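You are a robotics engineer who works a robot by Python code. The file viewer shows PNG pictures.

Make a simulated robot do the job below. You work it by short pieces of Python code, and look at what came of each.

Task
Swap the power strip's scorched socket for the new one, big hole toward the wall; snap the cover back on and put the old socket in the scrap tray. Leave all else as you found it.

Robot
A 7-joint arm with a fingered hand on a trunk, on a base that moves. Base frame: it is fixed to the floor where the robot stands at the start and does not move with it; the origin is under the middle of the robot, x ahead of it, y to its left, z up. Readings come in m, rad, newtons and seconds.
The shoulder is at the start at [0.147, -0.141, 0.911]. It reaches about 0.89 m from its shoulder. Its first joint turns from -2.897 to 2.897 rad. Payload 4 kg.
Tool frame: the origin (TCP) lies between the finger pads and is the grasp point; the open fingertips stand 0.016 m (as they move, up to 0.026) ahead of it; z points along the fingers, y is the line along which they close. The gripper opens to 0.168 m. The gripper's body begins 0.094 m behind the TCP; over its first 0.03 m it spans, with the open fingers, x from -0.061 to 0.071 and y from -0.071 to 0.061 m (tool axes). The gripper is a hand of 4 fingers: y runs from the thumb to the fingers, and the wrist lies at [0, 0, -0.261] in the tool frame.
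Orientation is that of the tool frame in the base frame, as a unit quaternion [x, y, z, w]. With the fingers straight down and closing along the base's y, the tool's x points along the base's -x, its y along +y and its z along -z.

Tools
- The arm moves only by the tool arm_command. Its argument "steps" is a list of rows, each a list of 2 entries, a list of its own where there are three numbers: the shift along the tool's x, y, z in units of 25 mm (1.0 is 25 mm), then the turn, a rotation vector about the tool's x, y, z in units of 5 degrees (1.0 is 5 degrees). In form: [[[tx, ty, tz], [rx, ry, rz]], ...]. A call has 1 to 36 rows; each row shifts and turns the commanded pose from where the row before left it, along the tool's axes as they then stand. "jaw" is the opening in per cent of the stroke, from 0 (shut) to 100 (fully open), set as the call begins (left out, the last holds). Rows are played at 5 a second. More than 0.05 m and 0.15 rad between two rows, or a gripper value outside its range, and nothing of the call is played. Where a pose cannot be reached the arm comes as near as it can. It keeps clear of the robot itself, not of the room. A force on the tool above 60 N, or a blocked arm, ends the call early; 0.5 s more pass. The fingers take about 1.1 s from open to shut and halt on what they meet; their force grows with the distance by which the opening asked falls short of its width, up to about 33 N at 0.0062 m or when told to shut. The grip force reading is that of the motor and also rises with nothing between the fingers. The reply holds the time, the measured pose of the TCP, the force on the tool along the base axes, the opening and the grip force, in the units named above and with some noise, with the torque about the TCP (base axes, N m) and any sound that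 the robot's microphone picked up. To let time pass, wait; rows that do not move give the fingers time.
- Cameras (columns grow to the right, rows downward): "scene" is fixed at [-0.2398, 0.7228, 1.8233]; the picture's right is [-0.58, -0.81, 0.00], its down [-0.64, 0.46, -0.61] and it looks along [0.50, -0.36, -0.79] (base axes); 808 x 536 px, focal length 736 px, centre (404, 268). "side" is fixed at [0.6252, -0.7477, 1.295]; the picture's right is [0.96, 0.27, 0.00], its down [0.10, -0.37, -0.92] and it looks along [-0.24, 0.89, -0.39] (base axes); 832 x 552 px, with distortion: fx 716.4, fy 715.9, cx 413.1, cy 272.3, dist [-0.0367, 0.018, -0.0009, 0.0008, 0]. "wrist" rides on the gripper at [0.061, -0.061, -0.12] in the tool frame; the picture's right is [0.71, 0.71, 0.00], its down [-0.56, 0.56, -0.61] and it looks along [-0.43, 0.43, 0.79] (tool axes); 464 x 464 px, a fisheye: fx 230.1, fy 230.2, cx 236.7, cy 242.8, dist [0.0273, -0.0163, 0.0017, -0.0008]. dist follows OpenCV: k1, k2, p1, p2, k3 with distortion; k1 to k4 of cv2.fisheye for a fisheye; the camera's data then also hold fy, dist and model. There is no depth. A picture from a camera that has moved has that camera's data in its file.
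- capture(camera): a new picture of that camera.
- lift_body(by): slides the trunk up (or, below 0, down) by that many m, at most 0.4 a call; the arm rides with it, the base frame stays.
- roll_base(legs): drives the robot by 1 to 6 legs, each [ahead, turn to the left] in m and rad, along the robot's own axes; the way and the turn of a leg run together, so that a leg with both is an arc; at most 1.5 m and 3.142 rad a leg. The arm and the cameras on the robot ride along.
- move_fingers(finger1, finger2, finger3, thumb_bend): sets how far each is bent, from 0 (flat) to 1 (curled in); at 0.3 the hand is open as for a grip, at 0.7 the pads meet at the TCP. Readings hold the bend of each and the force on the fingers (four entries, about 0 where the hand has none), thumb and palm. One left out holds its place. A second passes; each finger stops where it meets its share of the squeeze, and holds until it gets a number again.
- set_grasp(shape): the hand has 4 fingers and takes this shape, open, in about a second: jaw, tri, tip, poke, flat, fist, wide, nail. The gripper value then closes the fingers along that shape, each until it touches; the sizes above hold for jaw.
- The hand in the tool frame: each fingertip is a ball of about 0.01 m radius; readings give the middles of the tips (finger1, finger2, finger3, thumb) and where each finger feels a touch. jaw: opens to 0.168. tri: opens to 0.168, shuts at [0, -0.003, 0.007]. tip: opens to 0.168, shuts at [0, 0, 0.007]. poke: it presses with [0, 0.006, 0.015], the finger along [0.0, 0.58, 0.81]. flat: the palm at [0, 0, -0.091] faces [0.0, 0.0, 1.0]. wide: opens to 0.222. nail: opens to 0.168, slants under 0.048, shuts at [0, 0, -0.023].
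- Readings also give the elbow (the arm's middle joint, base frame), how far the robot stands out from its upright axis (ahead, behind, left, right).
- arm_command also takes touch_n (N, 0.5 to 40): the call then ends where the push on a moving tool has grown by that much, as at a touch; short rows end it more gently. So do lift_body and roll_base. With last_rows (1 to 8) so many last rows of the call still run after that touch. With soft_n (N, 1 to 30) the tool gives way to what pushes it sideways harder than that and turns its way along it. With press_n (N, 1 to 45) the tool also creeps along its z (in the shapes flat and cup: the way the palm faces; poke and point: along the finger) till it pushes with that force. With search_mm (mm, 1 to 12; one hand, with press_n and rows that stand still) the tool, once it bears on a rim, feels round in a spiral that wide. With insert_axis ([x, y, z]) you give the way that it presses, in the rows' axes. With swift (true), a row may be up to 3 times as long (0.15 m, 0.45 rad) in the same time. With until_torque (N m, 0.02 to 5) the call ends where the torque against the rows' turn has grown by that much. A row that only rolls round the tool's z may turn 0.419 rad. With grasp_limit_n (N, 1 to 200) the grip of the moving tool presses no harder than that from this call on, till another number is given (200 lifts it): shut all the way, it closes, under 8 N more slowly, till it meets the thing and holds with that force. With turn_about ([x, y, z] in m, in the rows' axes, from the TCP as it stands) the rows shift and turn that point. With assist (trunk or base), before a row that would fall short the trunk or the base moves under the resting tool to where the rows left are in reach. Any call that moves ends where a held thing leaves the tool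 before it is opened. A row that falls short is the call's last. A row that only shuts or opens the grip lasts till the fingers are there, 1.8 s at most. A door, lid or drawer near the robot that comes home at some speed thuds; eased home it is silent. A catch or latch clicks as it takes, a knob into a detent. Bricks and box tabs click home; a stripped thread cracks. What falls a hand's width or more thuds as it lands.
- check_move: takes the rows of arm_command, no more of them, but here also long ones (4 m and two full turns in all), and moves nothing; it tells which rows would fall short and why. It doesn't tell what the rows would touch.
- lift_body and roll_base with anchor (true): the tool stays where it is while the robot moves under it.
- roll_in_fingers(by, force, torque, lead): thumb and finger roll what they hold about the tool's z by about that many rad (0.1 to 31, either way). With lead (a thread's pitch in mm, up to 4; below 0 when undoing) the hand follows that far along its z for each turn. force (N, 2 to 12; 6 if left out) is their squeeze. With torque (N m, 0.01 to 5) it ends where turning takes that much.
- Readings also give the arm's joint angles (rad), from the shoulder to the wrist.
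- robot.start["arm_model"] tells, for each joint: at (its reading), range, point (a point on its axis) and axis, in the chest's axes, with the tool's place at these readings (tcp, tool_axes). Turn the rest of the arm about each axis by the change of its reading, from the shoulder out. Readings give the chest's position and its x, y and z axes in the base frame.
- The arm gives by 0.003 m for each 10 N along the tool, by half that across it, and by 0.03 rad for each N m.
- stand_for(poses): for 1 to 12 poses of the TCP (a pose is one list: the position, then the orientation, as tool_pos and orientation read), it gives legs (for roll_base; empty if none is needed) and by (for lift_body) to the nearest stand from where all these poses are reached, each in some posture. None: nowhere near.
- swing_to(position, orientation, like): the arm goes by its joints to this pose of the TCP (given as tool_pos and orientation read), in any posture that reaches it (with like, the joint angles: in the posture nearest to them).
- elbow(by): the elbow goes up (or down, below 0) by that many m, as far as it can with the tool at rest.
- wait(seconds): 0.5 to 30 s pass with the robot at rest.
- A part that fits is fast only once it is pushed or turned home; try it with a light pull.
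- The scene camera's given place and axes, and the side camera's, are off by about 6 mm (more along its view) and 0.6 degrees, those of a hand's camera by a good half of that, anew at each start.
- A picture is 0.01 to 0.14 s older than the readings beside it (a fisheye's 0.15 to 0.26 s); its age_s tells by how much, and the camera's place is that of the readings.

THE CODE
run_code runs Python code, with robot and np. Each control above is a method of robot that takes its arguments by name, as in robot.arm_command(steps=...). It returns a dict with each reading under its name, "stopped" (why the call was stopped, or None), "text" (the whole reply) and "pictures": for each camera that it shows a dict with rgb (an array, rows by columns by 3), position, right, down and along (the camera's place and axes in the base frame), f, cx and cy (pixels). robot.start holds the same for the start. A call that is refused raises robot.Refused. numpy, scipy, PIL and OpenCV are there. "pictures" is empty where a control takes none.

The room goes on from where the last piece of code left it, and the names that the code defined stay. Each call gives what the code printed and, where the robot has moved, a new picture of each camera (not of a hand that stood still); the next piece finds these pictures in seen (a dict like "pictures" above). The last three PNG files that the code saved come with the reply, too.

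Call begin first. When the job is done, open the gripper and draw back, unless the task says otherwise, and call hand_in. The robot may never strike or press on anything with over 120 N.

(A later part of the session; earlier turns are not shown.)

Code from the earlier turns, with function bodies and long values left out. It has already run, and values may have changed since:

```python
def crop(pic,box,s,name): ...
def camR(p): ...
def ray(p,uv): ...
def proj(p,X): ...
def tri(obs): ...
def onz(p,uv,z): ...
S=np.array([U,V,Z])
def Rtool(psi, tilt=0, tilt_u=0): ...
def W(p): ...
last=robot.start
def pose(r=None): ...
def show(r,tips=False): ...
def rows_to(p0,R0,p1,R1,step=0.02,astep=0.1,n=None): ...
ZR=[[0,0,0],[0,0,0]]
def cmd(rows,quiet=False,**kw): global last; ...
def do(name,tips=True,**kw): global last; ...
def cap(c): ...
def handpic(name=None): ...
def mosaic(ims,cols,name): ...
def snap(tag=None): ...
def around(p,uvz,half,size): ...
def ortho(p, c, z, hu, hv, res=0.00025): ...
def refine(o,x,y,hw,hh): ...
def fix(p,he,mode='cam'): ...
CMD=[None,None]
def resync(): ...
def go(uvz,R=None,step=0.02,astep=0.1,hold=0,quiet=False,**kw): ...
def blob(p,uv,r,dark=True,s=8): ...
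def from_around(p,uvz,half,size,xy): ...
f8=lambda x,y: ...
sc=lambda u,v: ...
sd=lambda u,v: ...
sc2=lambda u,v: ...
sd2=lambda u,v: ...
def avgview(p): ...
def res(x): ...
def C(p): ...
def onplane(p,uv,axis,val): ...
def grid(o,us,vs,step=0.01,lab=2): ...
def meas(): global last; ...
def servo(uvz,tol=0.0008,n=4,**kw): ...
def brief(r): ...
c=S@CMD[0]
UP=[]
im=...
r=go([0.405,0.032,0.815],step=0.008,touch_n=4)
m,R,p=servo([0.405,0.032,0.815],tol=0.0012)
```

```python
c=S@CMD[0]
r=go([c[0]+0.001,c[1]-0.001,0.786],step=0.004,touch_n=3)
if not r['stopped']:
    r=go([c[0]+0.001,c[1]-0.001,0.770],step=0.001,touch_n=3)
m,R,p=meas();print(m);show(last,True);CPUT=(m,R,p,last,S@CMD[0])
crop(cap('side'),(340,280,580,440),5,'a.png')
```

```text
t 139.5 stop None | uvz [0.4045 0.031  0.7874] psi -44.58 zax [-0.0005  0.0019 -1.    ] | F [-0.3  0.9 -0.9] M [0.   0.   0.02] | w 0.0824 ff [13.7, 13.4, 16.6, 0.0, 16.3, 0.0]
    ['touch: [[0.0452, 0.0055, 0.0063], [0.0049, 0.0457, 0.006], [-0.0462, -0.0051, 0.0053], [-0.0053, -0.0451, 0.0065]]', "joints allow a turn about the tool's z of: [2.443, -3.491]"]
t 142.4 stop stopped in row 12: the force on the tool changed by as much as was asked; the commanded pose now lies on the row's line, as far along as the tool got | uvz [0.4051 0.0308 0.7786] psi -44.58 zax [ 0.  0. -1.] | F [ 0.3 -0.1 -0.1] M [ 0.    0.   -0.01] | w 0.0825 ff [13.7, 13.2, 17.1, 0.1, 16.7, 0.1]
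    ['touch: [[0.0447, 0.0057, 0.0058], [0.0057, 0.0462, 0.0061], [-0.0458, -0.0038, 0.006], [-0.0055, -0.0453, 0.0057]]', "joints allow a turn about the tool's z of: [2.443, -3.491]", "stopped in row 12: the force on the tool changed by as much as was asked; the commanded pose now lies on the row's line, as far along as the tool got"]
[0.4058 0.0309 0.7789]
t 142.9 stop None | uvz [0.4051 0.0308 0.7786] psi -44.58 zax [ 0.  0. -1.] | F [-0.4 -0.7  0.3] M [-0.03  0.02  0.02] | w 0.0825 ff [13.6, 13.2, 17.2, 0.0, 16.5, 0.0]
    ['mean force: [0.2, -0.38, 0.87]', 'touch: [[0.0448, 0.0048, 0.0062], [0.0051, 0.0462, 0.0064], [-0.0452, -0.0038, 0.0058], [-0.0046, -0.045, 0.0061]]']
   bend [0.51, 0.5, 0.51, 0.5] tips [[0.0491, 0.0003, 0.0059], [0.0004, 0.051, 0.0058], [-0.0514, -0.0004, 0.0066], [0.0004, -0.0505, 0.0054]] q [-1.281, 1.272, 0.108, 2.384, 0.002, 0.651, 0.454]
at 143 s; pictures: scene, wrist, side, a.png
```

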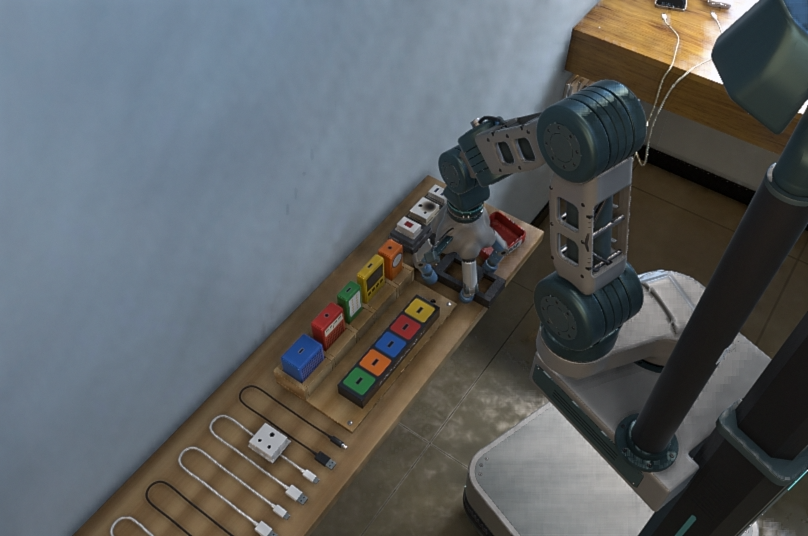

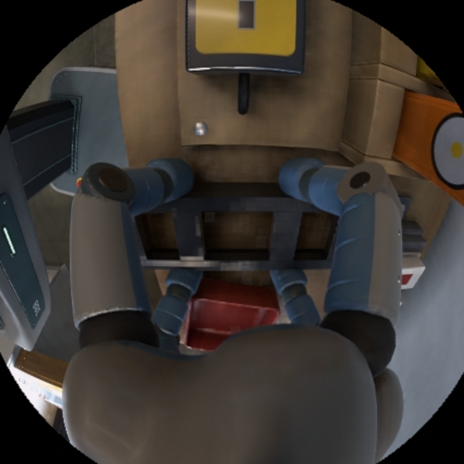

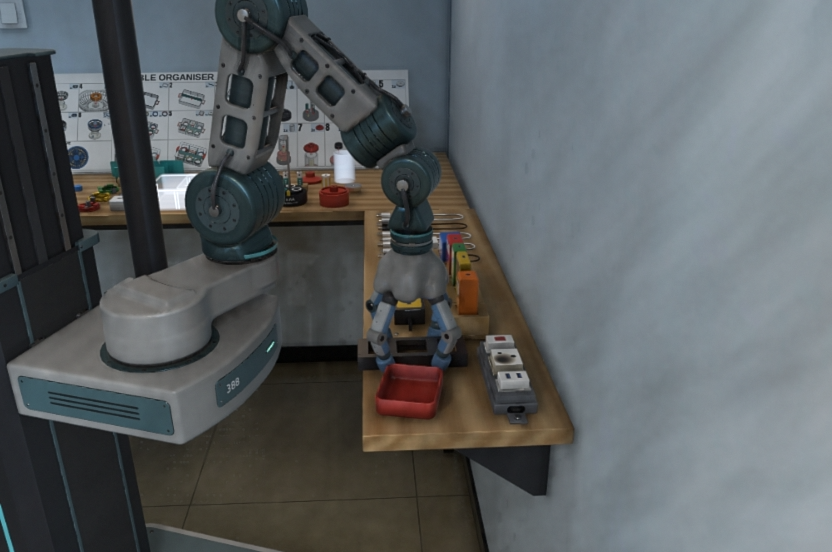

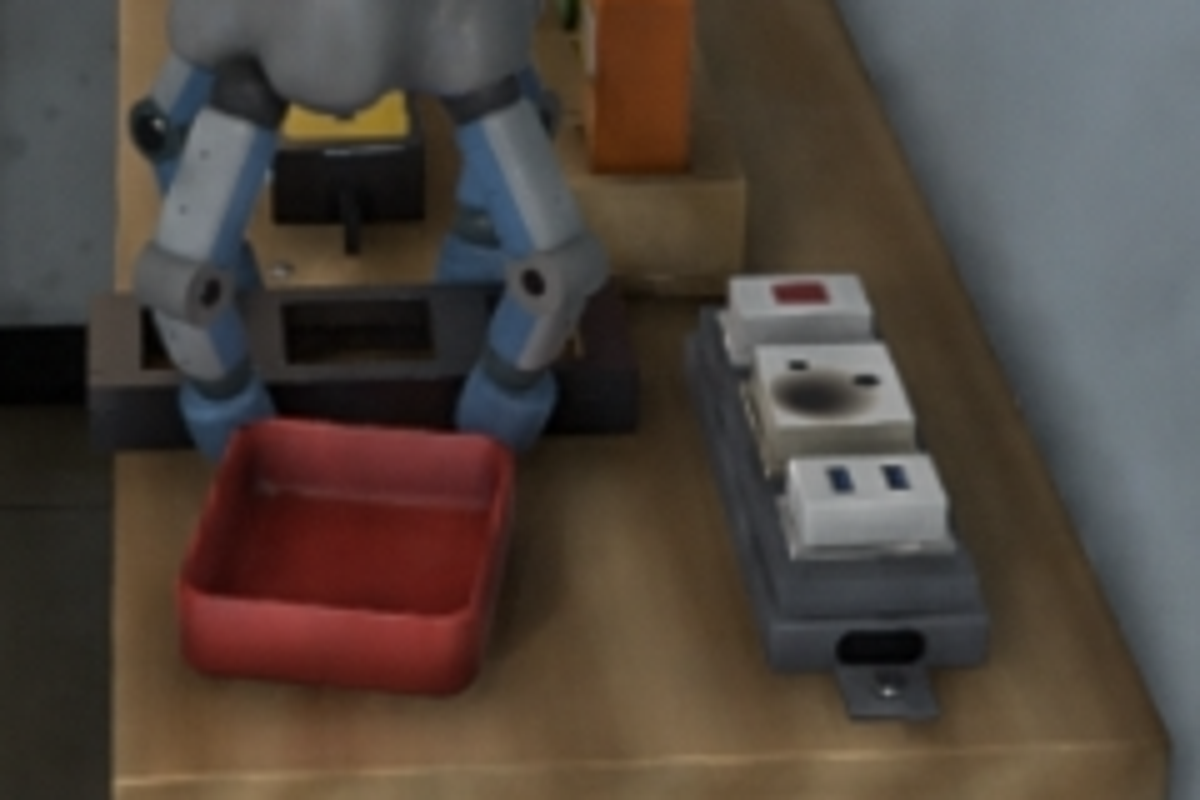

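```python
r=cmd([ZR]*5,jaw=59);show(r,True)
m,R,p=meas();CREL=(m,R,p)
c=S@CMD[0]
r=go([c[0],c[1],0.81],step=0.004,touch_n=3)
if not r['stopped']:
    r=go([c[0],c[1],0.88],step=0.012)
    pc=snap('cover')
    r=go([0.47,-0.045,0.88],Rtool(0),jaw=100)
    r=go([0.48,-0.045,0.84],Rtool(45));p1=snap('open')
    crop(p1,(110,130,370,320),5,'a.png')
    crop(cap('scene'),(370,160,550,320),6,'b.png')
```

```text
t 144.6 stop None | uvz [0.4051 0.0308 0.7784] psi -44.58 zax [-0.0005  0.0019 -1.    ] | F [-0.  -0.1 -0.2] M [-0.03 -0.01 -0.01] | w 0.0992 ff [0.0, 0.0, 0.0, 0.0, 0.0, 0.1]
    ['mean force: [0.15, 0.04, 0.39]', "joints allow a turn about the tool's z of: [2.443, -3.491]"]
t 144.6 stop None | uvz [0.4051 0.0308 0.7784] psi -44.58 zax [-0.0005  0.0019 -1.    ] | F [-0.  -0.1 -0.2] M [-0.03 -0.01 -0.01] | w 0.0992 ff [0.0, 0.0, 0.0, 0.0, 0.0, 0.1]
    ['mean force: [0.15, 0.04, 0.39]', "joints allow a turn about the tool's z of: [2.443, -3.491]"]
   bend [0.46, 0.46, 0.46, 0.46] tips [[0.0603, 0.0, 0.0055], [-0.0003, 0.06, 0.0067], [-0.06, -0.0001, 0.0063], [0.0003, -0.0594, 0.0055]] q [-1.279, 1.272, 0.108, 2.384, 0.0, 0.651, 0.454]
t 147.2 stop None | uvz [0.4053 0.0318 0.81  ] psi -44.58 zax [-0.0005  0.0019 -1.    ] | F [-0.9 -0.   0.6] M [-0.03 -0.01  0.03] | w 0.0992 ff [0.0, 0.0, 0.1, 0.0, 0.1, 0.0]
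    ["joints allow a turn about the tool's z of: [2.443, -3.491]"]
t 148.8 stop None | uvz [0.4046 0.0304 0.8807] psi -44.58 zax [ 0.0015  0.0024 -1.    ] | F [ 0.9 -0.3  0.2] M [-0.02 -0.   -0.03] | w 0.0991 ff [0.0, 0.1, 0.0, 0.0, 0.0, 0.0]
    ["joints allow a turn about the tool's z of: [2.443, -4.189]"]
t 151.4 stop None | uvz [ 0.47   -0.0464  0.8796] psi -0.20 zax [-0.0072 -0.0002 -1.    ] | F [-0.2  0.2 -0.1] M [-0.04  0.   -0.02] | w 0.1666 ff [0.0, 0.0, 0.0, 0.1, 0.0, 0.1]
    ["joints allow a turn about the tool's z of: [3.491, -2.618]"]
t 153.5 stop None | uvz [ 0.4792 -0.0443  0.8406] psi 44.98 zax [ 0.  0. -1.] | F [-0.2 -0.3  0.3] M [0.01 0.01 0.  ] | w 0.1666 ff [0.1, 0.1, 0.1, 0.0, 0.0, 0.0]
    ["joints allow a turn about the tool's z of: [4.189, -1.92]"]
at 154 s; pictures: scene, wrist, side, a.png, b.png
```

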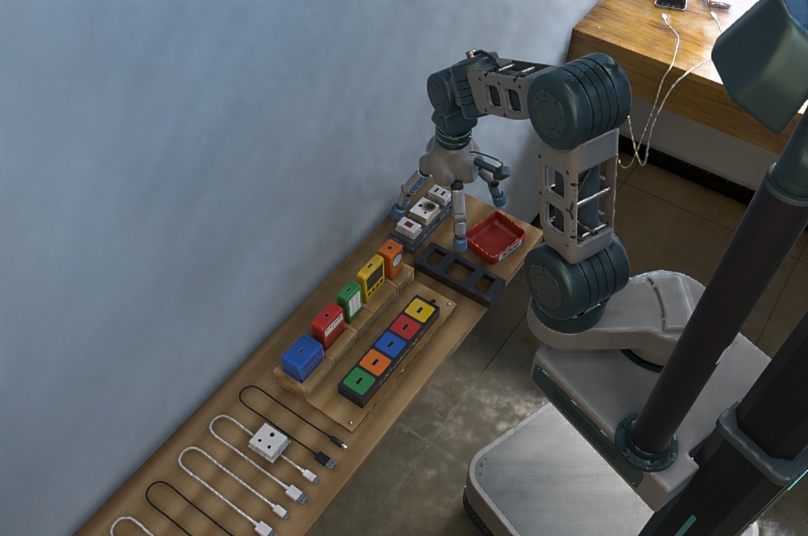

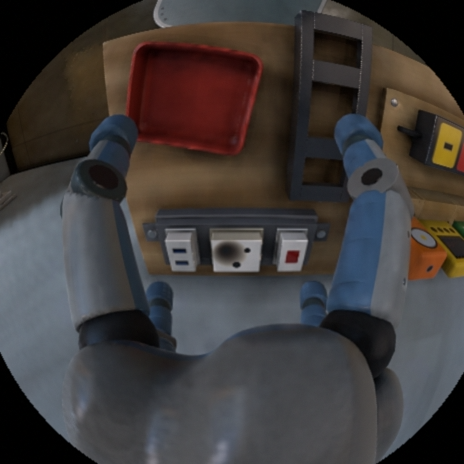

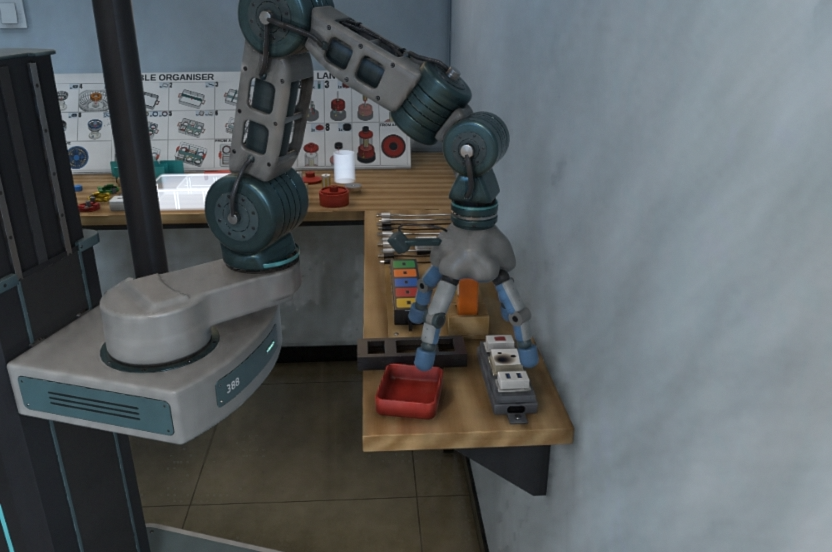

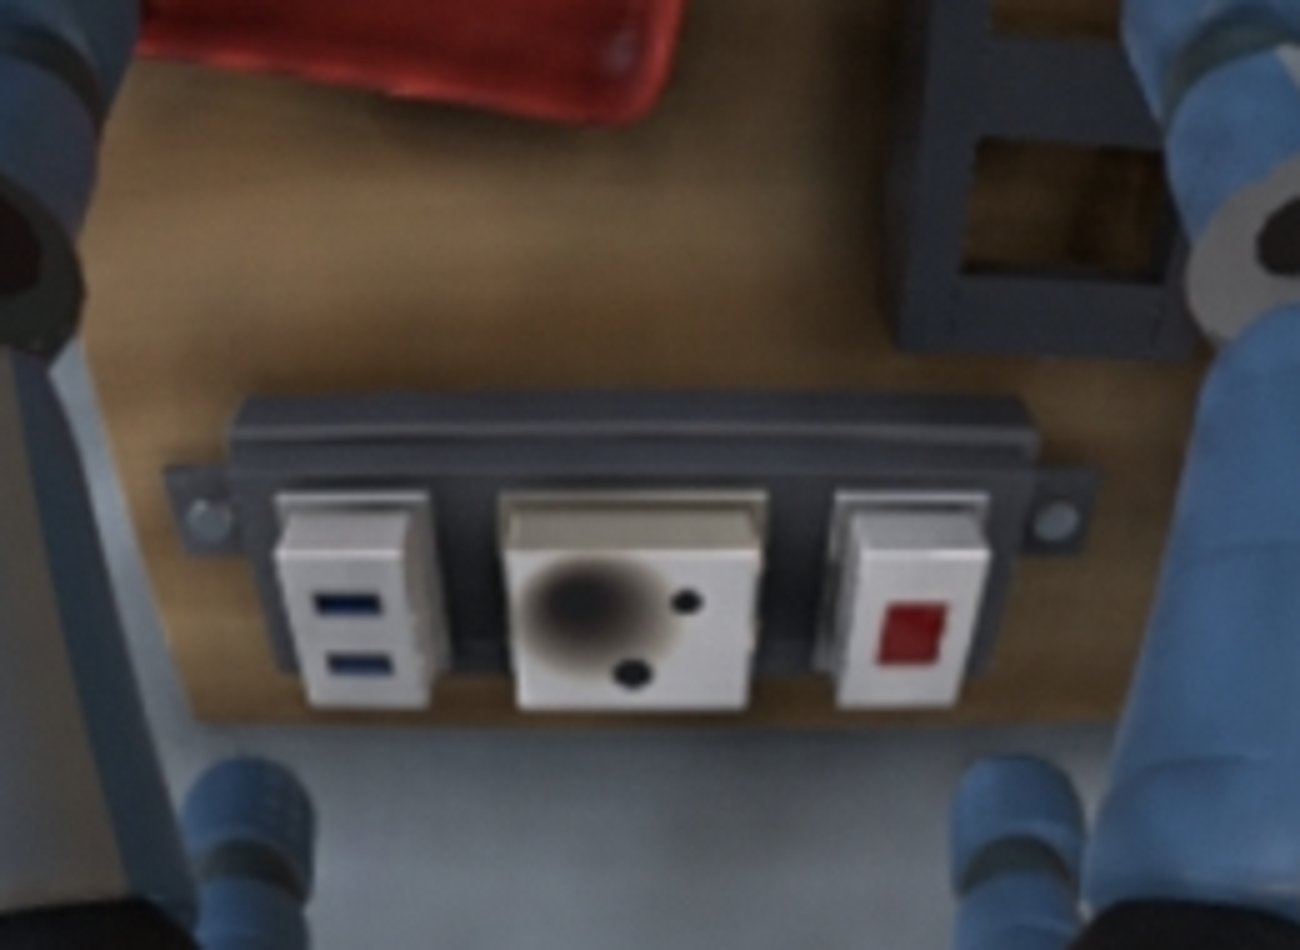

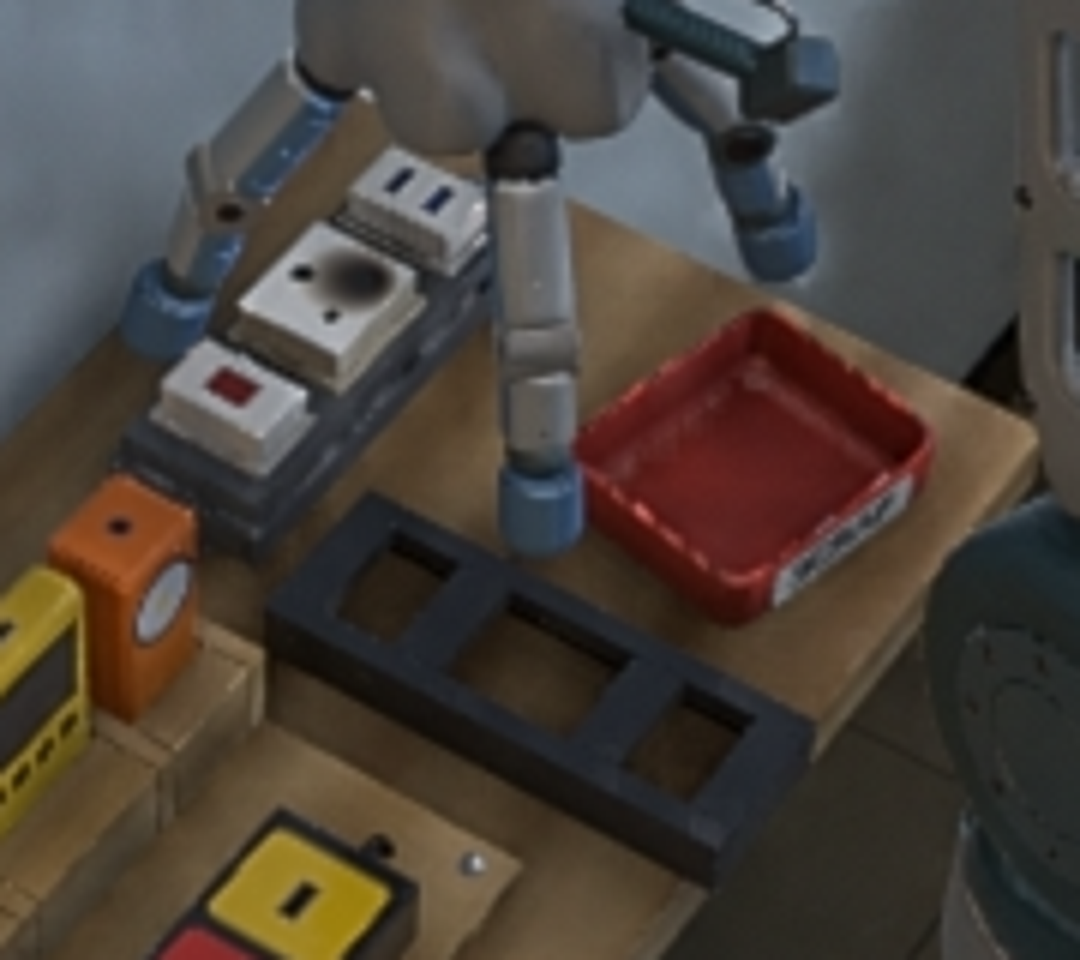

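```python
q=C(p1);f5=lambda x,y:np.array([110+(x+.5)/5-.5,130+(y+.5)/5-.5])
ps=C(seen['scene'])
sb=lambda u,v:np.array((370+(u+.5)/6-.5,160+(v+.5)/6-.5))
print('head top front',onplane(q,f5(505,548),2,0.802),onplane(q,f5(762,548),2,0.802),'back',onplane(q,f5(518,709),2,0.802),onplane(q,f5(748,709),2,0.802))
print('head foot',onplane(q,f5(630,510),0,0.513),'flange',onplane(q,f5(500,493),2,0.788),onplane(q,f5(768,493),2,0.788))
print('rim',onplane(q,f5(630,470),0,0.507))
go([0.47,-0.045,0.89],Rtool(0))
do('set_grasp',shape='tip',tips=False)
r=cmd([ZR]*3,jaw=28);show(r,True)
go([0.520,-0.0452,0.885],step=0.01)
r=go([0.522,-0.0452,0.825],step=0.006,touch_n=2.5)
if not r['stopped']:
    r=go([0.531,-0.0452,0.825],step=0.001,touch_n=2)
m,R,p=meas();print(m)
crop(p,(110,110,390,330),4,'a.png')
pp,im=handpic();im.resize((1000,1000)).save('b.png')
```

```text
head top front [ 0.513 -0.067  0.802] [ 0.5132 -0.0224  0.802 ] back [ 0.5523 -0.0673  0.802 ] [ 0.5525 -0.0225  0.802 ]
head foot [ 0.513  -0.0453  0.7908] flange [ 0.511 -0.069  0.788] [ 0.5112 -0.0202  0.788 ]
rim [ 0.507  -0.0453  0.7867]
t 156.0 stop None | uvz [ 0.4688 -0.0455  0.89  ] psi -0.29 zax [-0.0016 -0.0012 -1.    ] | F [ 0.1  0.7 -0.4] M [ 0.01 -0.01  0.03] | w 0.1666 ff [0.1, 0.0, 0.0, 0.1, 0.0, 0.0]
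    ["joints allow a turn about the tool's z of: [3.316, -2.618]"]
t 156.9 stop None | uvz [ 0.4691 -0.0454  0.8902] psi -0.20 zax [-0.0012  0.0016 -1.    ] | F [-0.5 -0.   0.2] M [0.   0.01 0.01] | w 0.1677 ff [0.0, 0.1, 0.0, 0.0, 0.1, 0.0]
t 159.6 stop None | uvz [ 0.4691 -0.0454  0.8902] psi -0.20 zax [-0.0012  0.0016 -1.    ] | F [-0.3 -0.5  0.1] M [ 0.03  0.01 -0.01] | w 0.0459 ff [0.0, 0.1, 0.0, 0.0, 0.1, 0.0]
    ['mean force: [0.11, 0.01, 0.04]', "joints allow a turn about the tool's z of: [3.316, -2.618]"]
t 159.6 stop None | uvz [ 0.4691 -0.0454  0.8902] psi -0.20 zax [-0.0012  0.0016 -1.    ] | F [-0.3 -0.5  0.1] M [ 0.03  0.01 -0.01] | w 0.0459 ff [0.0, 0.1, 0.0, 0.0, 0.1, 0.0]
    ['mean force: [0.11, 0.01, 0.04]', "joints allow a turn about the tool's z of: [3.316, -2.618]"]
   bend [0.05, 0.59, 0.05, 0.59] tips [[0.1242, -0.0002, -0.013], [0.0002, 0.0331, 0.0069], [-0.1241, 0.0001, -0.0121], [0.0006, -0.0323, 0.0066]] q [-1.009, 1.103, 0.019, 2.026, 0.003, 1.098, -0.426]
t 161.3 stop None | uvz [ 0.5196 -0.0435  0.8854] psi -0.20 zax [-0.0033 -0.0023 -1.    ] | F [ 0.6 -0.3  0.5] M [ 0.   -0.02 -0.01] | w 0.0466 ff [0.0, 0.0, 0.1, 0.1, 0.1, 0.0]
    ["joints allow a turn about the tool's z of: [3.316, -2.793]"]
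t 164.1 stop None | uvz [ 0.5214 -0.0465  0.8262] psi -0.20 zax [-0.0012  0.0016 -1.    ] | F [ 0.2 -0.1  0.3] M [ 0.    0.01 -0.03] | w 0.0466 ff [0.1, 0.1, 0.0, 0.1, 0.1, 0.1]
    ["joints allow a turn about the tool's z of: [3.316, -2.793]"]
t 166.4 stop stopped in row 9: the force on the tool changed by as much as was asked; the commanded pose now lies on the row's line, as far along as the tool got | uvz [ 0.5277 -0.0435  0.8259] psi -0.20 zax [ 0.  0. -1.] | F [-1.  -0.4 -0.2] M [-0.02 -0.03 -0.03] | w 0.0462 ff [0.0, 0.8, 0.0, 0.0, 0.1, 0.0]
    ['touch: [-, [-0.0001, 0.0746, -0.0443], -, -]', "joints allow a turn about the tool's z of: [3.316, -2.793]", "stopped in row 9: the force on the tool changed by as much as was asked; the commanded pose now lies on the row's line, as far along as the tool got"]
[ 0.5267 -0.0438  0.8264]
at 167 s; pictures: scene, wrist, side, a.png, b.png
```

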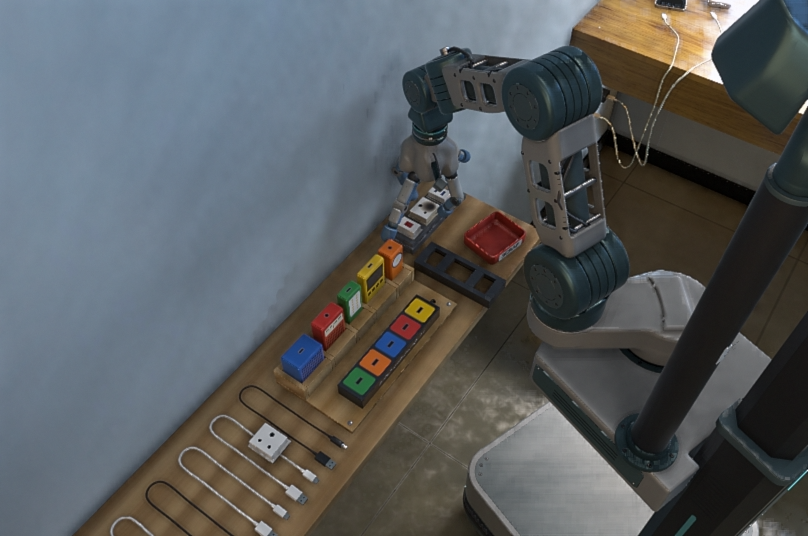

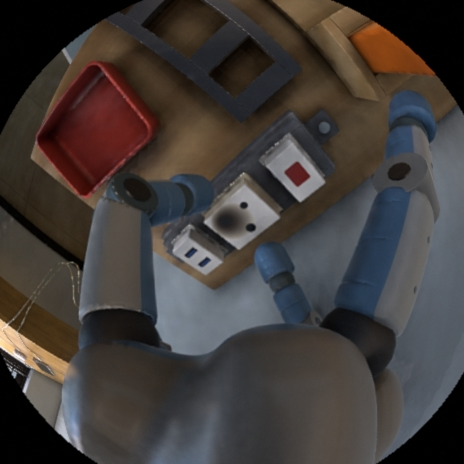

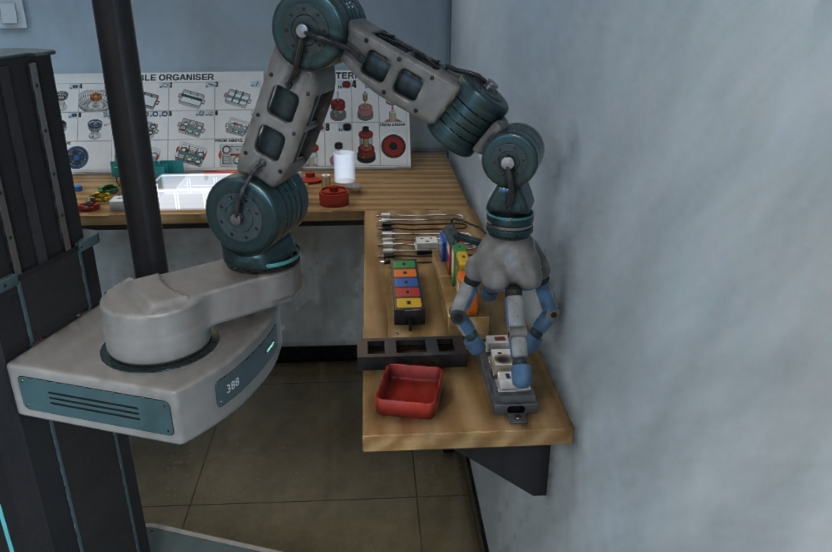

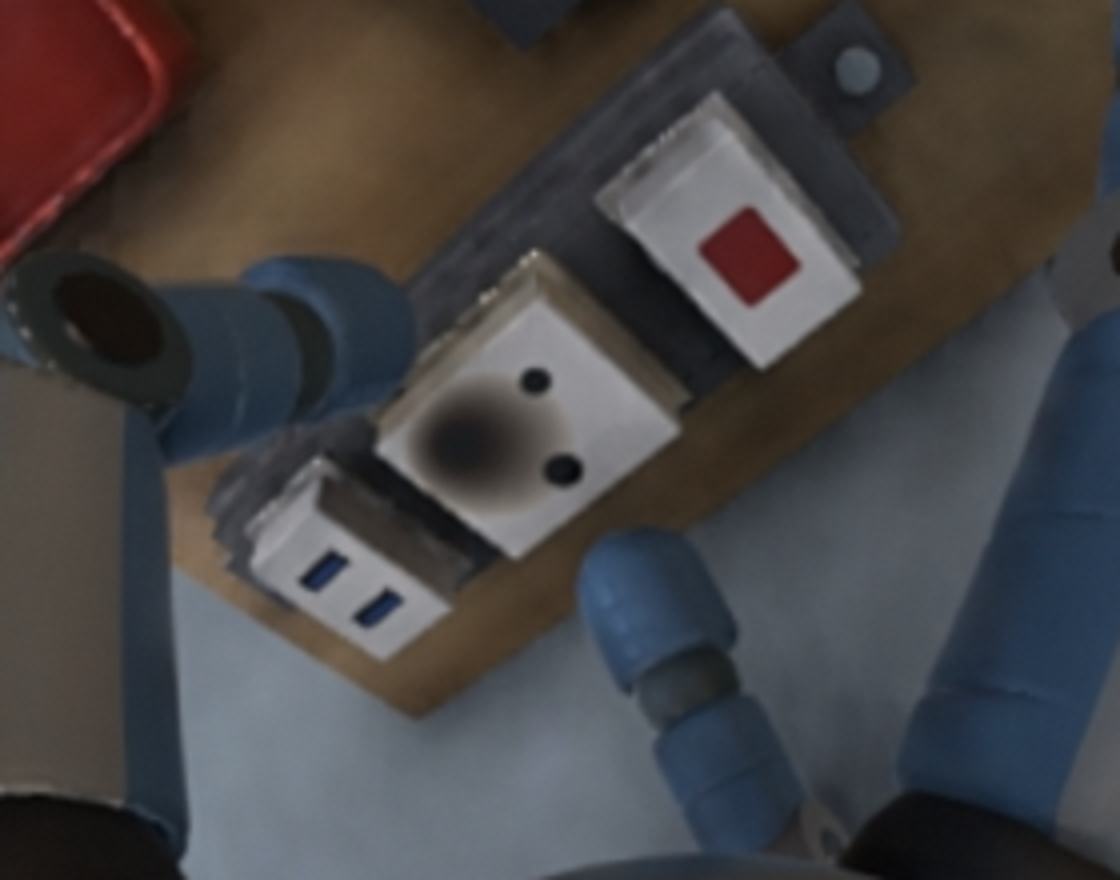

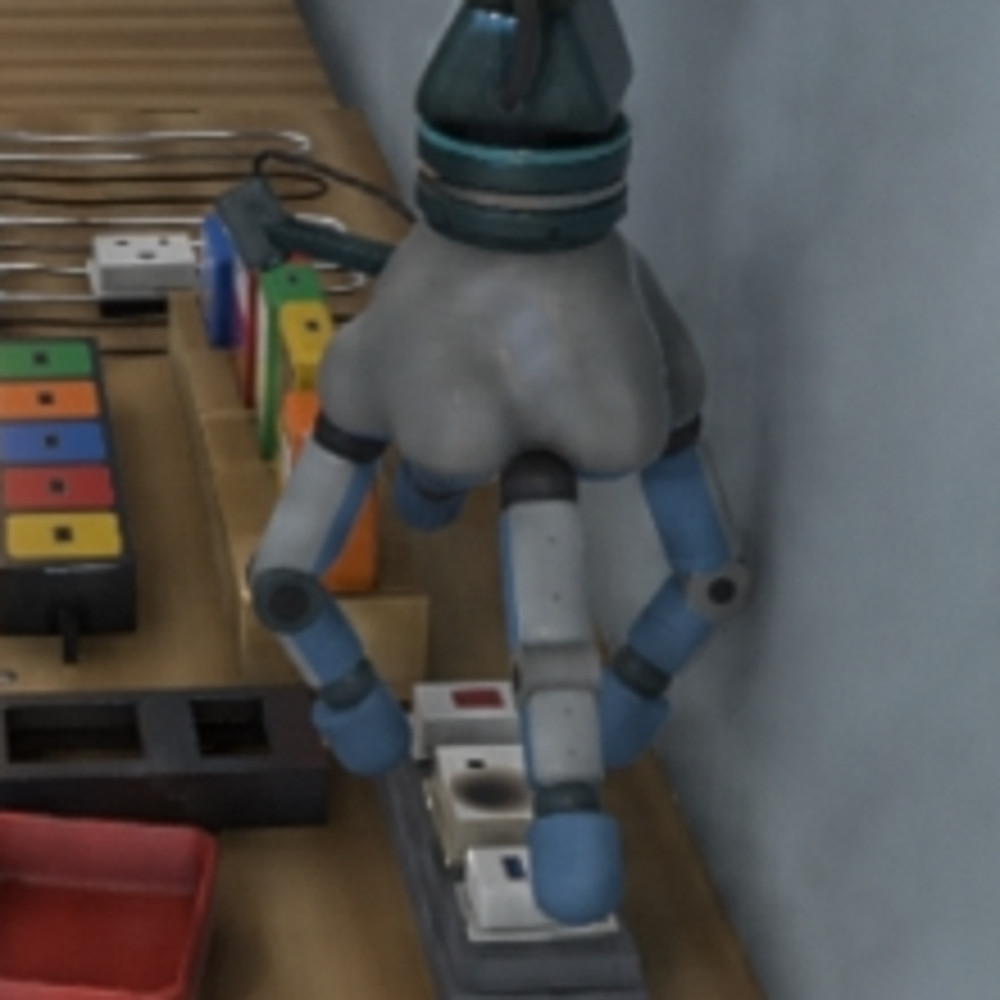

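```python
go([0.505,-0.0452,0.84],Rtool(0),step=0.006)
r=do('move_fingers',finger1=0.15,finger3=0.15,finger2=0.53,thumb_bend=0.65)
pp,im1=handpic()
r=do('move_fingers',finger2=0.555,thumb_bend=0.685)
pp,im2=handpic()
r=do('move_fingers',finger2=0.555,thumb_bend=0.72)
pp,im3=handpic()
r=do('move_fingers',finger2=0.525,thumb_bend=0.655)
mosaic([im1,im2,im3],3,'a.png')
```

```text
t 168.3 stop None | uvz [ 0.5047 -0.0469  0.8394] psi -0.20 zax [-0.0012  0.0016 -1.    ] | F [0.2 0.5 1.7] M [ 0.01 -0.01  0.01] | w 0.0471 ff [0.1, 0.0, 0.1, 0.1, 0.0, 0.1]
    ["joints allow a turn about the tool's z of: [3.316, -2.793]"]
t 169.2 stop None | uvz [ 0.5047 -0.0468  0.8396] psi -0.20 zax [-0.0012  0.0016 -1.    ] | F [-0.3  0.  -0.4] M [-0.01  0.    0.01] | w 0.0999 ff [0.1, 0.0, 0.1, 0.1, 0.0, 0.1]
    ['mean force: [0.02, 0.08, -0.1]']
   bend [0.15, 0.53, 0.06, 0.65] tips [[0.1134, -0.0002, -0.0035], [-0.0003, 0.0454, 0.0078], [-0.122, 0.0002, -0.0112], [-0.0004, -0.0203, 0.0073]] q [-0.969, 1.019, 0.194, 2.005, 0.002, 0.944, -0.38]
t 170.1 stop None | uvz [ 0.5048 -0.0468  0.8396] psi -0.20 zax [-0.0012  0.0016 -1.    ] | F [ 0.9 -0.2  0.6] M [-0.02 -0.03  0.  ] | w 0.099 ff [0.0, 0.0, 0.0, 0.0, 0.1, 0.0]
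    ['mean force: [0.32, -0.21, 0.05]']
   bend [0.15, 0.55, 0.06, 0.68] tips [[0.1111, -0.0001, -0.0039], [0.0003, 0.0414, 0.0077], [-0.122, 0.0002, -0.0112], [-0.0002, -0.0135, 0.0068]] q [-0.969, 1.019, 0.194, 2.005, 0.002, 0.944, -0.38]
t 171.0 stop None | uvz [ 0.5048 -0.0468  0.8396] psi -0.20 zax [-0.0012  0.0016 -1.    ] | F [-0.  -0.1  0.4] M [0.01 0.01 0.02] | w 0.0975 ff [0.1, 0.1, 0.0, 0.0, 0.0, 0.0]
    ['mean force: [0.23, 0.01, -0.12]']
   bend [0.15, 0.55, 0.06, 0.72] tips [[0.1111, -0.0001, -0.0039], [0.0003, 0.0414, 0.0077], [-0.122, 0.0002, -0.0112], [0.0003, -0.0061, 0.0048]] q [-0.969, 1.019, 0.194, 2.005, 0.002, 0.944, -0.38]
t 171.9 stop None | uvz [ 0.5048 -0.0468  0.8396] psi -0.20 zax [-0.0012  0.0016 -1.    ] | F [ 0.9 -0.3 -1.1] M [-0.02 -0.02  0.01] | w 0.0996 ff [0.1, 0.0, 0.0, 0.0, 0.0, 0.1]
    ['mean force: [-0.3, -0.04, 0.08]']
   bend [0.15, 0.52, 0.06, 0.66] tips [[0.1111, -0.0001, -0.0039], [0.0, 0.0473, 0.0071], [-0.122, 0.0002, -0.0112], [0.0002, -0.0185, 0.0072]] q [-0.969, 1.019, 0.194, 2.005, 0.002, 0.944, -0.38]
at 172 s; pictures: scene, wrist, side, a.png
```

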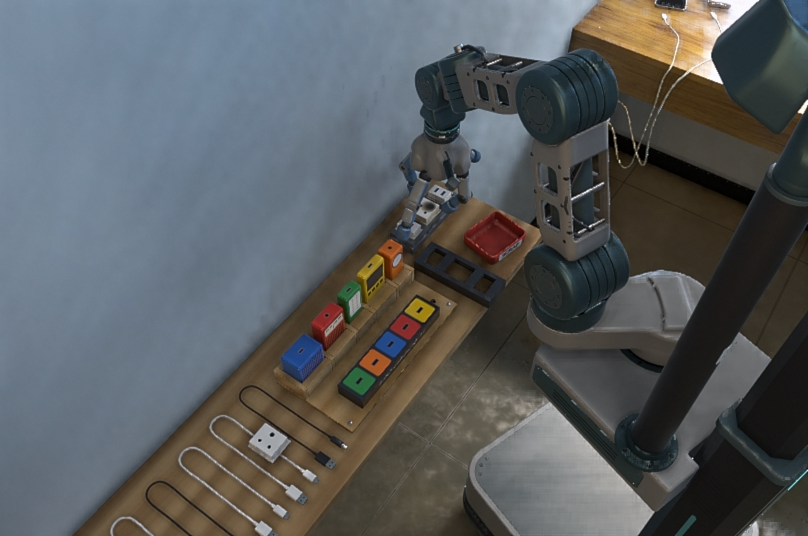

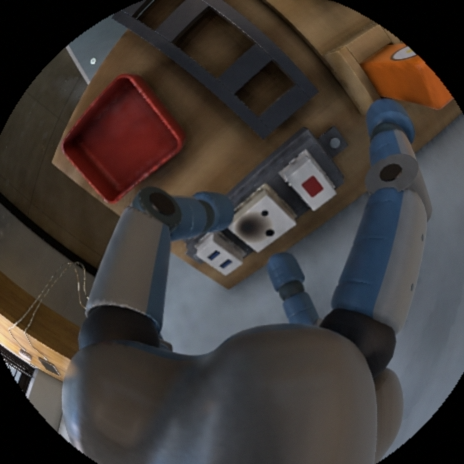

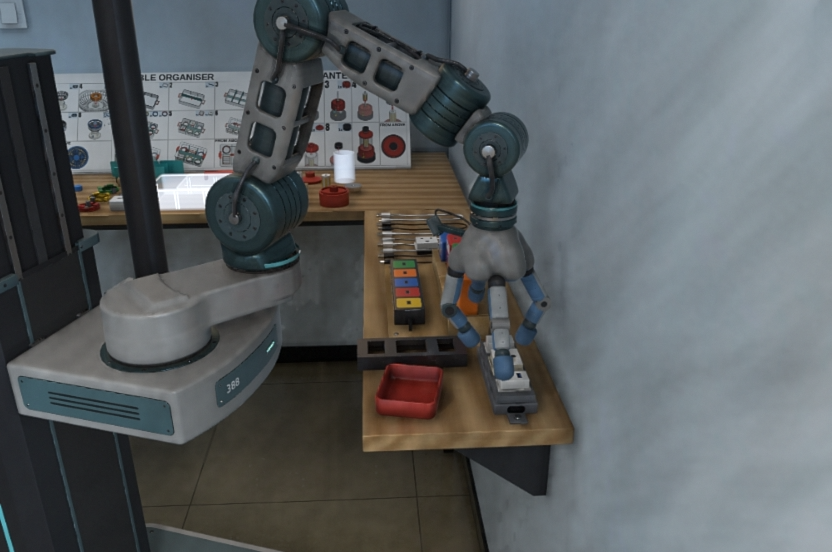

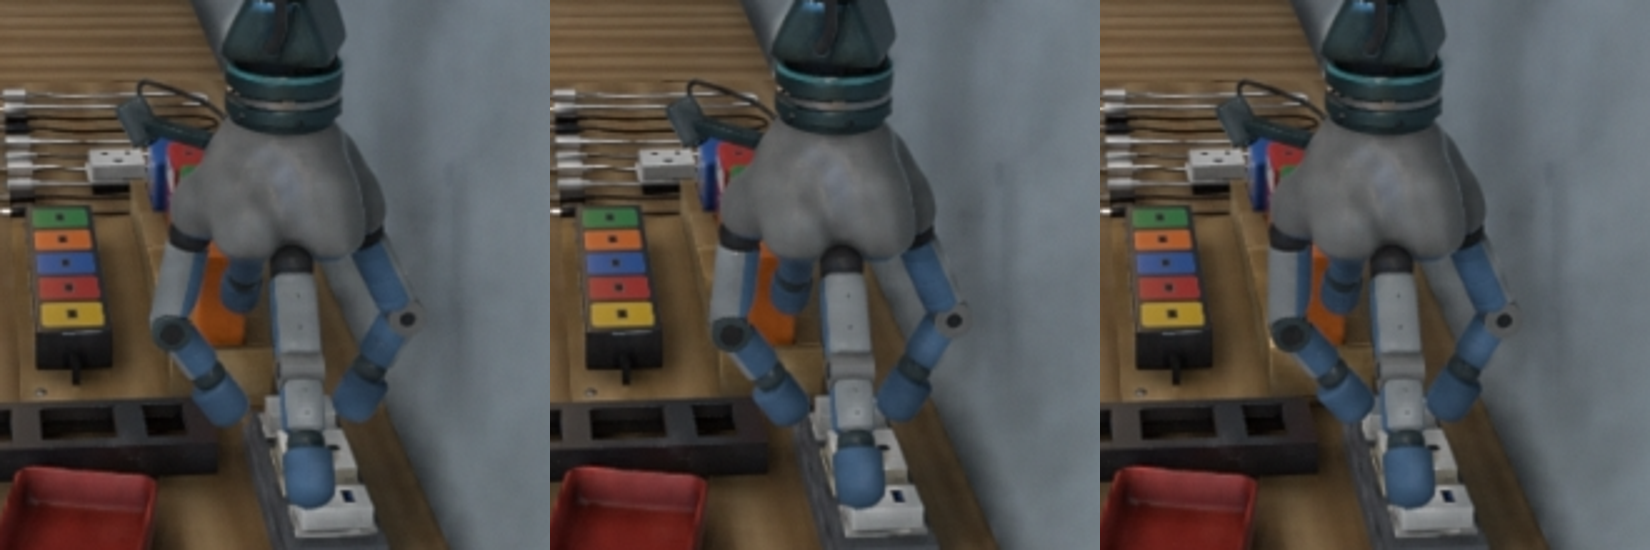

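```python
r=go([0.516,-0.0452,0.825],step=0.002,touch_n=2)
m,R,p=servo([0.5176,-0.0452,0.822])
c=S@CMD[0]
r=go([c[0],c[1],c[2]-0.0165],step=0.002,touch_n=2.5)
m,R,p=meas();print(m,S@CMD[0]);show(last,True)
crop(p,(140,140,360,320),5,'a.png')
pp,im=handpic();im.resize((1000,1000)).save('b.png')
```

```text
t 174.4 stop None | uvz [ 0.516  -0.0479  0.8231] psi -0.20 zax [-0.0016 -0.0012 -1.    ] | F [ 1.  -0.5 -0.4] M [0.   0.01 0.  ] | w 0.0996 ff [0.0, 0.0, 0.0, 0.0, 0.0, 0.0]
    ["joints allow a turn about the tool's z of: [3.316, -2.793]"]
servo [ 0.5171 -0.0449  0.8226] cmd [ 0.5185 -0.0431  0.823 ] z [-0.0011  0.0004 -1.    ] psi -0.21
t 178.8 stop None | uvz [ 0.5179 -0.0444  0.8048] psi -0.20 zax [-0.0012  0.0016 -1.    ] | F [ 0.3 -1.  -0.4] M [-0.02 -0.   -0.01] | w 0.0996 ff [0.0, 0.0, 0.0, 0.0, 0.0, 0.1]
    ["joints allow a turn about the tool's z of: [3.316, -2.793]"]
[ 0.5174 -0.0443  0.8061] [ 0.5185 -0.0431  0.8065]
t 179.3 stop None | uvz [ 0.5178 -0.0444  0.805 ] psi -0.20 zax [-0.0012  0.0016 -1.    ] | F [0.3 0.8 0.6] M [0.01 0.01 0.03] | w 0.0996 ff [0.2, 0.1, 0.0, 0.1, 0.0, 0.1]
    ['mean force: [-0.36, 0.04, -0.21]']
   bend [0.15, 0.52, 0.06, 0.65] tips [[0.1111, -0.0001, -0.0039], [0.0, 0.0473, 0.0071], [-0.122, 0.0002, -0.0112], [0.0005, -0.0202, 0.0075]] q [-0.96, 0.986, 0.297, 1.998, 0.002, 0.848, -0.356]
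at 179 s; pictures: scene, wrist, side, a.png, b.png
```

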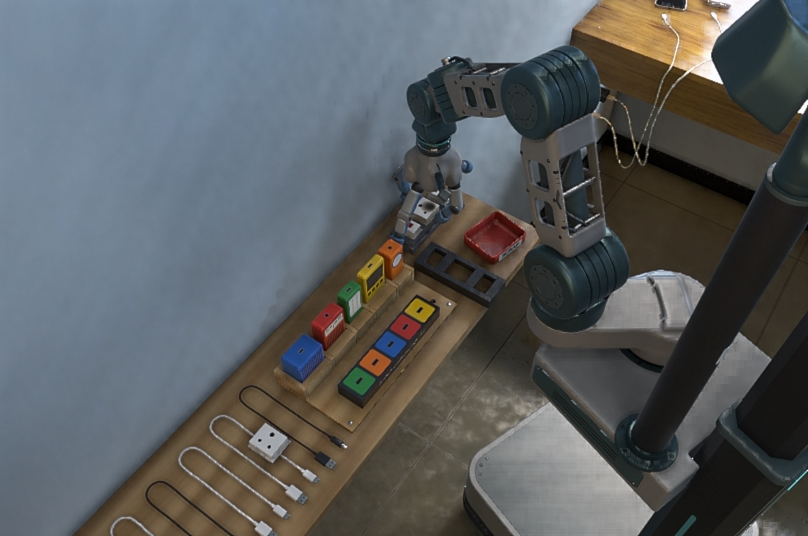

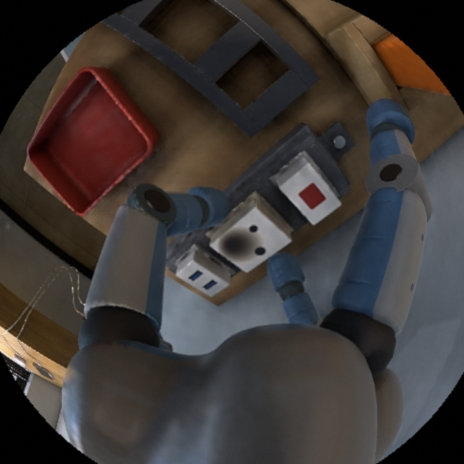

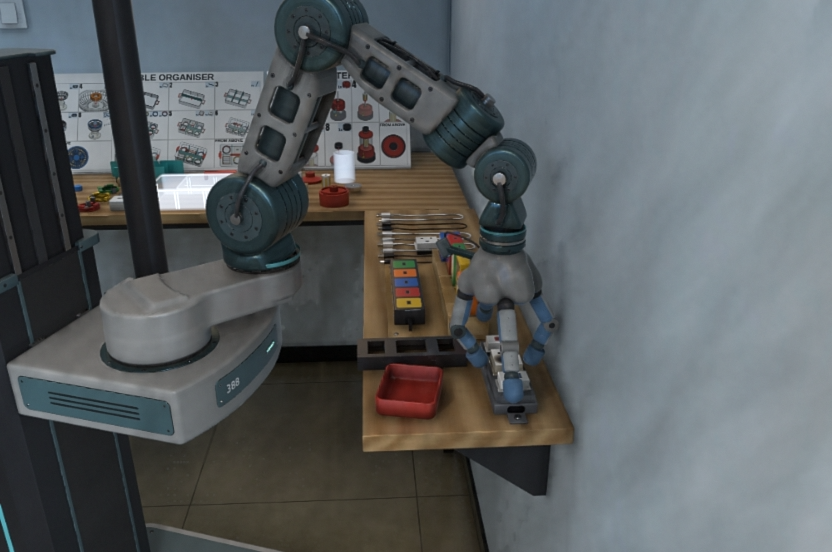

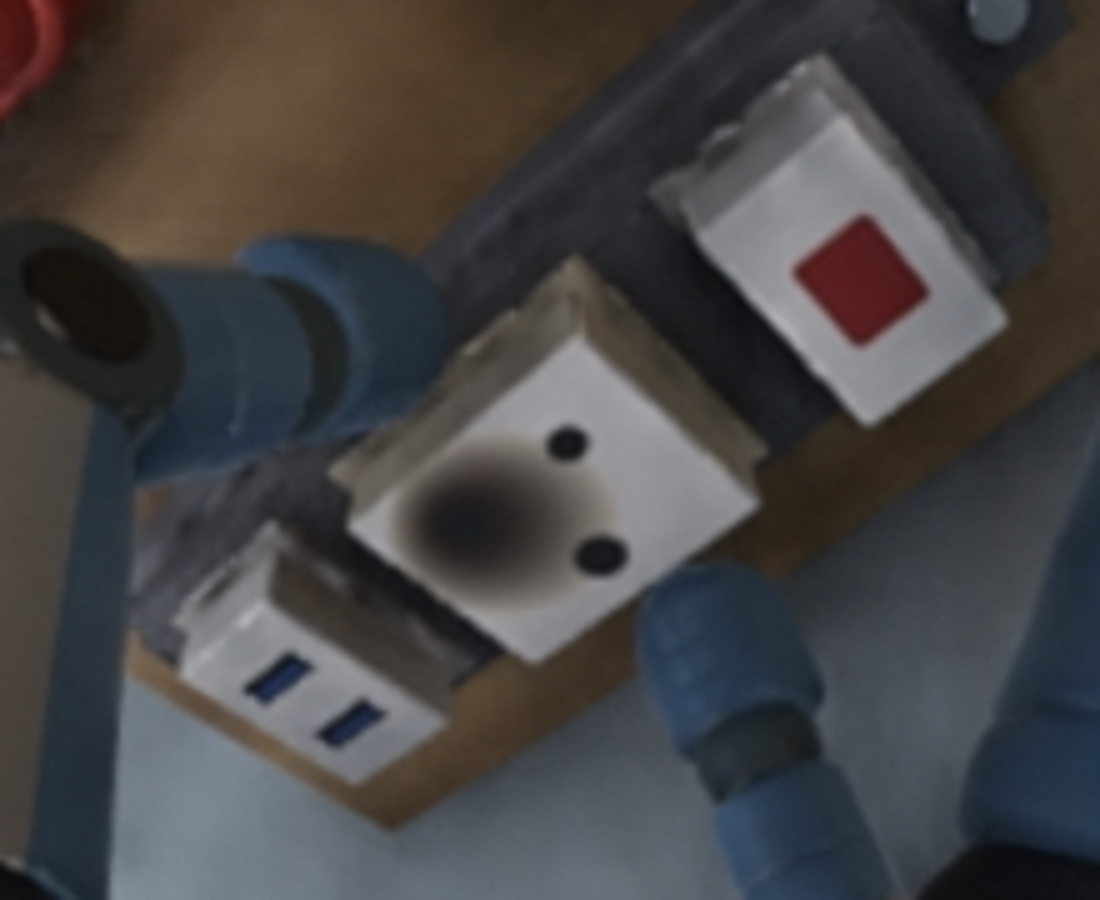

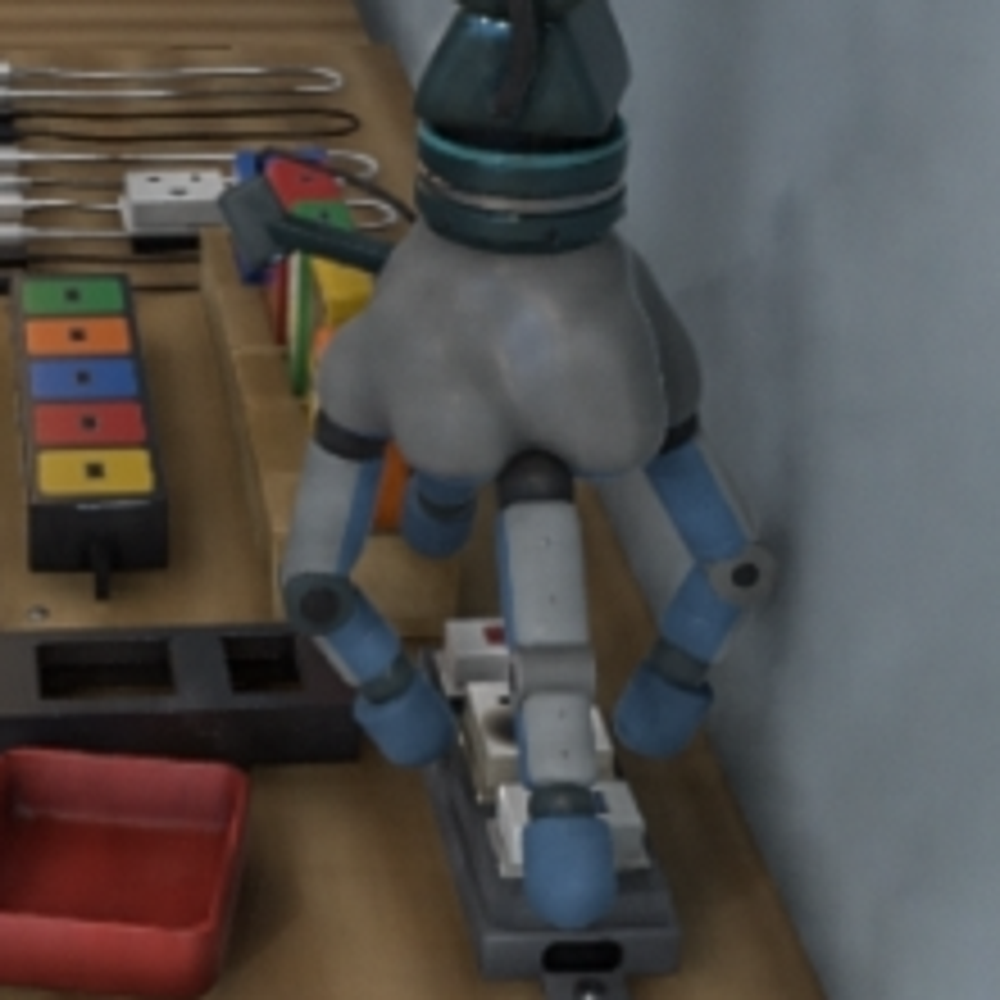

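```python
OLD0=(m,R,p)
r=do('move_fingers',finger2=0.585,thumb_bend=0.715)
r=do('wait',seconds=0.6)
m,R,p=meas();print(m);OLD1=(m,R,p,last,S@CMD[0])
crop(p,(140,140,360,320),5,'a.png')
pp,im=handpic();im.resize((1000,1000)).save('b.png')
```

```text
t 180.6 stop None | uvz [ 0.5165 -0.0454  0.8062] psi -0.20 zax [-0.0028  0.0005 -1.    ] | F [-2.9  0.5  3.1] M [-0.02  0.09  0.  ] | w 0.0979 ff [0.0, 6.6, 0.0, 0.0, 11.8, 0.0]
    ['mean force: [-1.16, -0.36, 0.62]', 'touch: [-, [0.0004, 0.0361, 0.0082], -, [-0.0005, -0.0019, 0.0067]]', 'heard: pop']
   bend [0.15, 0.54, 0.06, 0.7] tips [[0.1111, -0.0001, -0.0039], [0.0002, 0.0428, 0.0077], [-0.122, 0.0002, -0.0112], [0.0003, -0.0091, 0.0072]] q [-0.96, 0.988, 0.293, 2.002, 0.002, 0.85, -0.356]
t 181.2 stop None | uvz [ 0.516  -0.0454  0.8065] psi -0.20 zax [-0.0056  0.0009 -1.    ] | F [-4.3  1.   0.5] M [ 0.03 -0.02  0.03] | w 0.0978 ff [0.0, 6.9, 0.1, 0.0, 11.3, 0.0]
    ['mean force: [-4.05, -1.32, 1.87]', 'touch: [-, [-0.0005, 0.0371, 0.0087], -, [-0.0006, -0.0009, 0.0065]]']
   bend [0.15, 0.53, 0.06, 0.7] tips [[0.1111, -0.0001, -0.0039], [0.0, 0.0436, 0.0083], [-0.122, 0.0002, -0.0112], [-0.0006, -0.0074, 0.0062]] q [-0.96, 0.988, 0.293, 2.0, 0.003, 0.852, -0.358]
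[ 0.5154 -0.0446  0.8071]
at 182 s; pictures: scene, wrist, side, a.png, b.png
```

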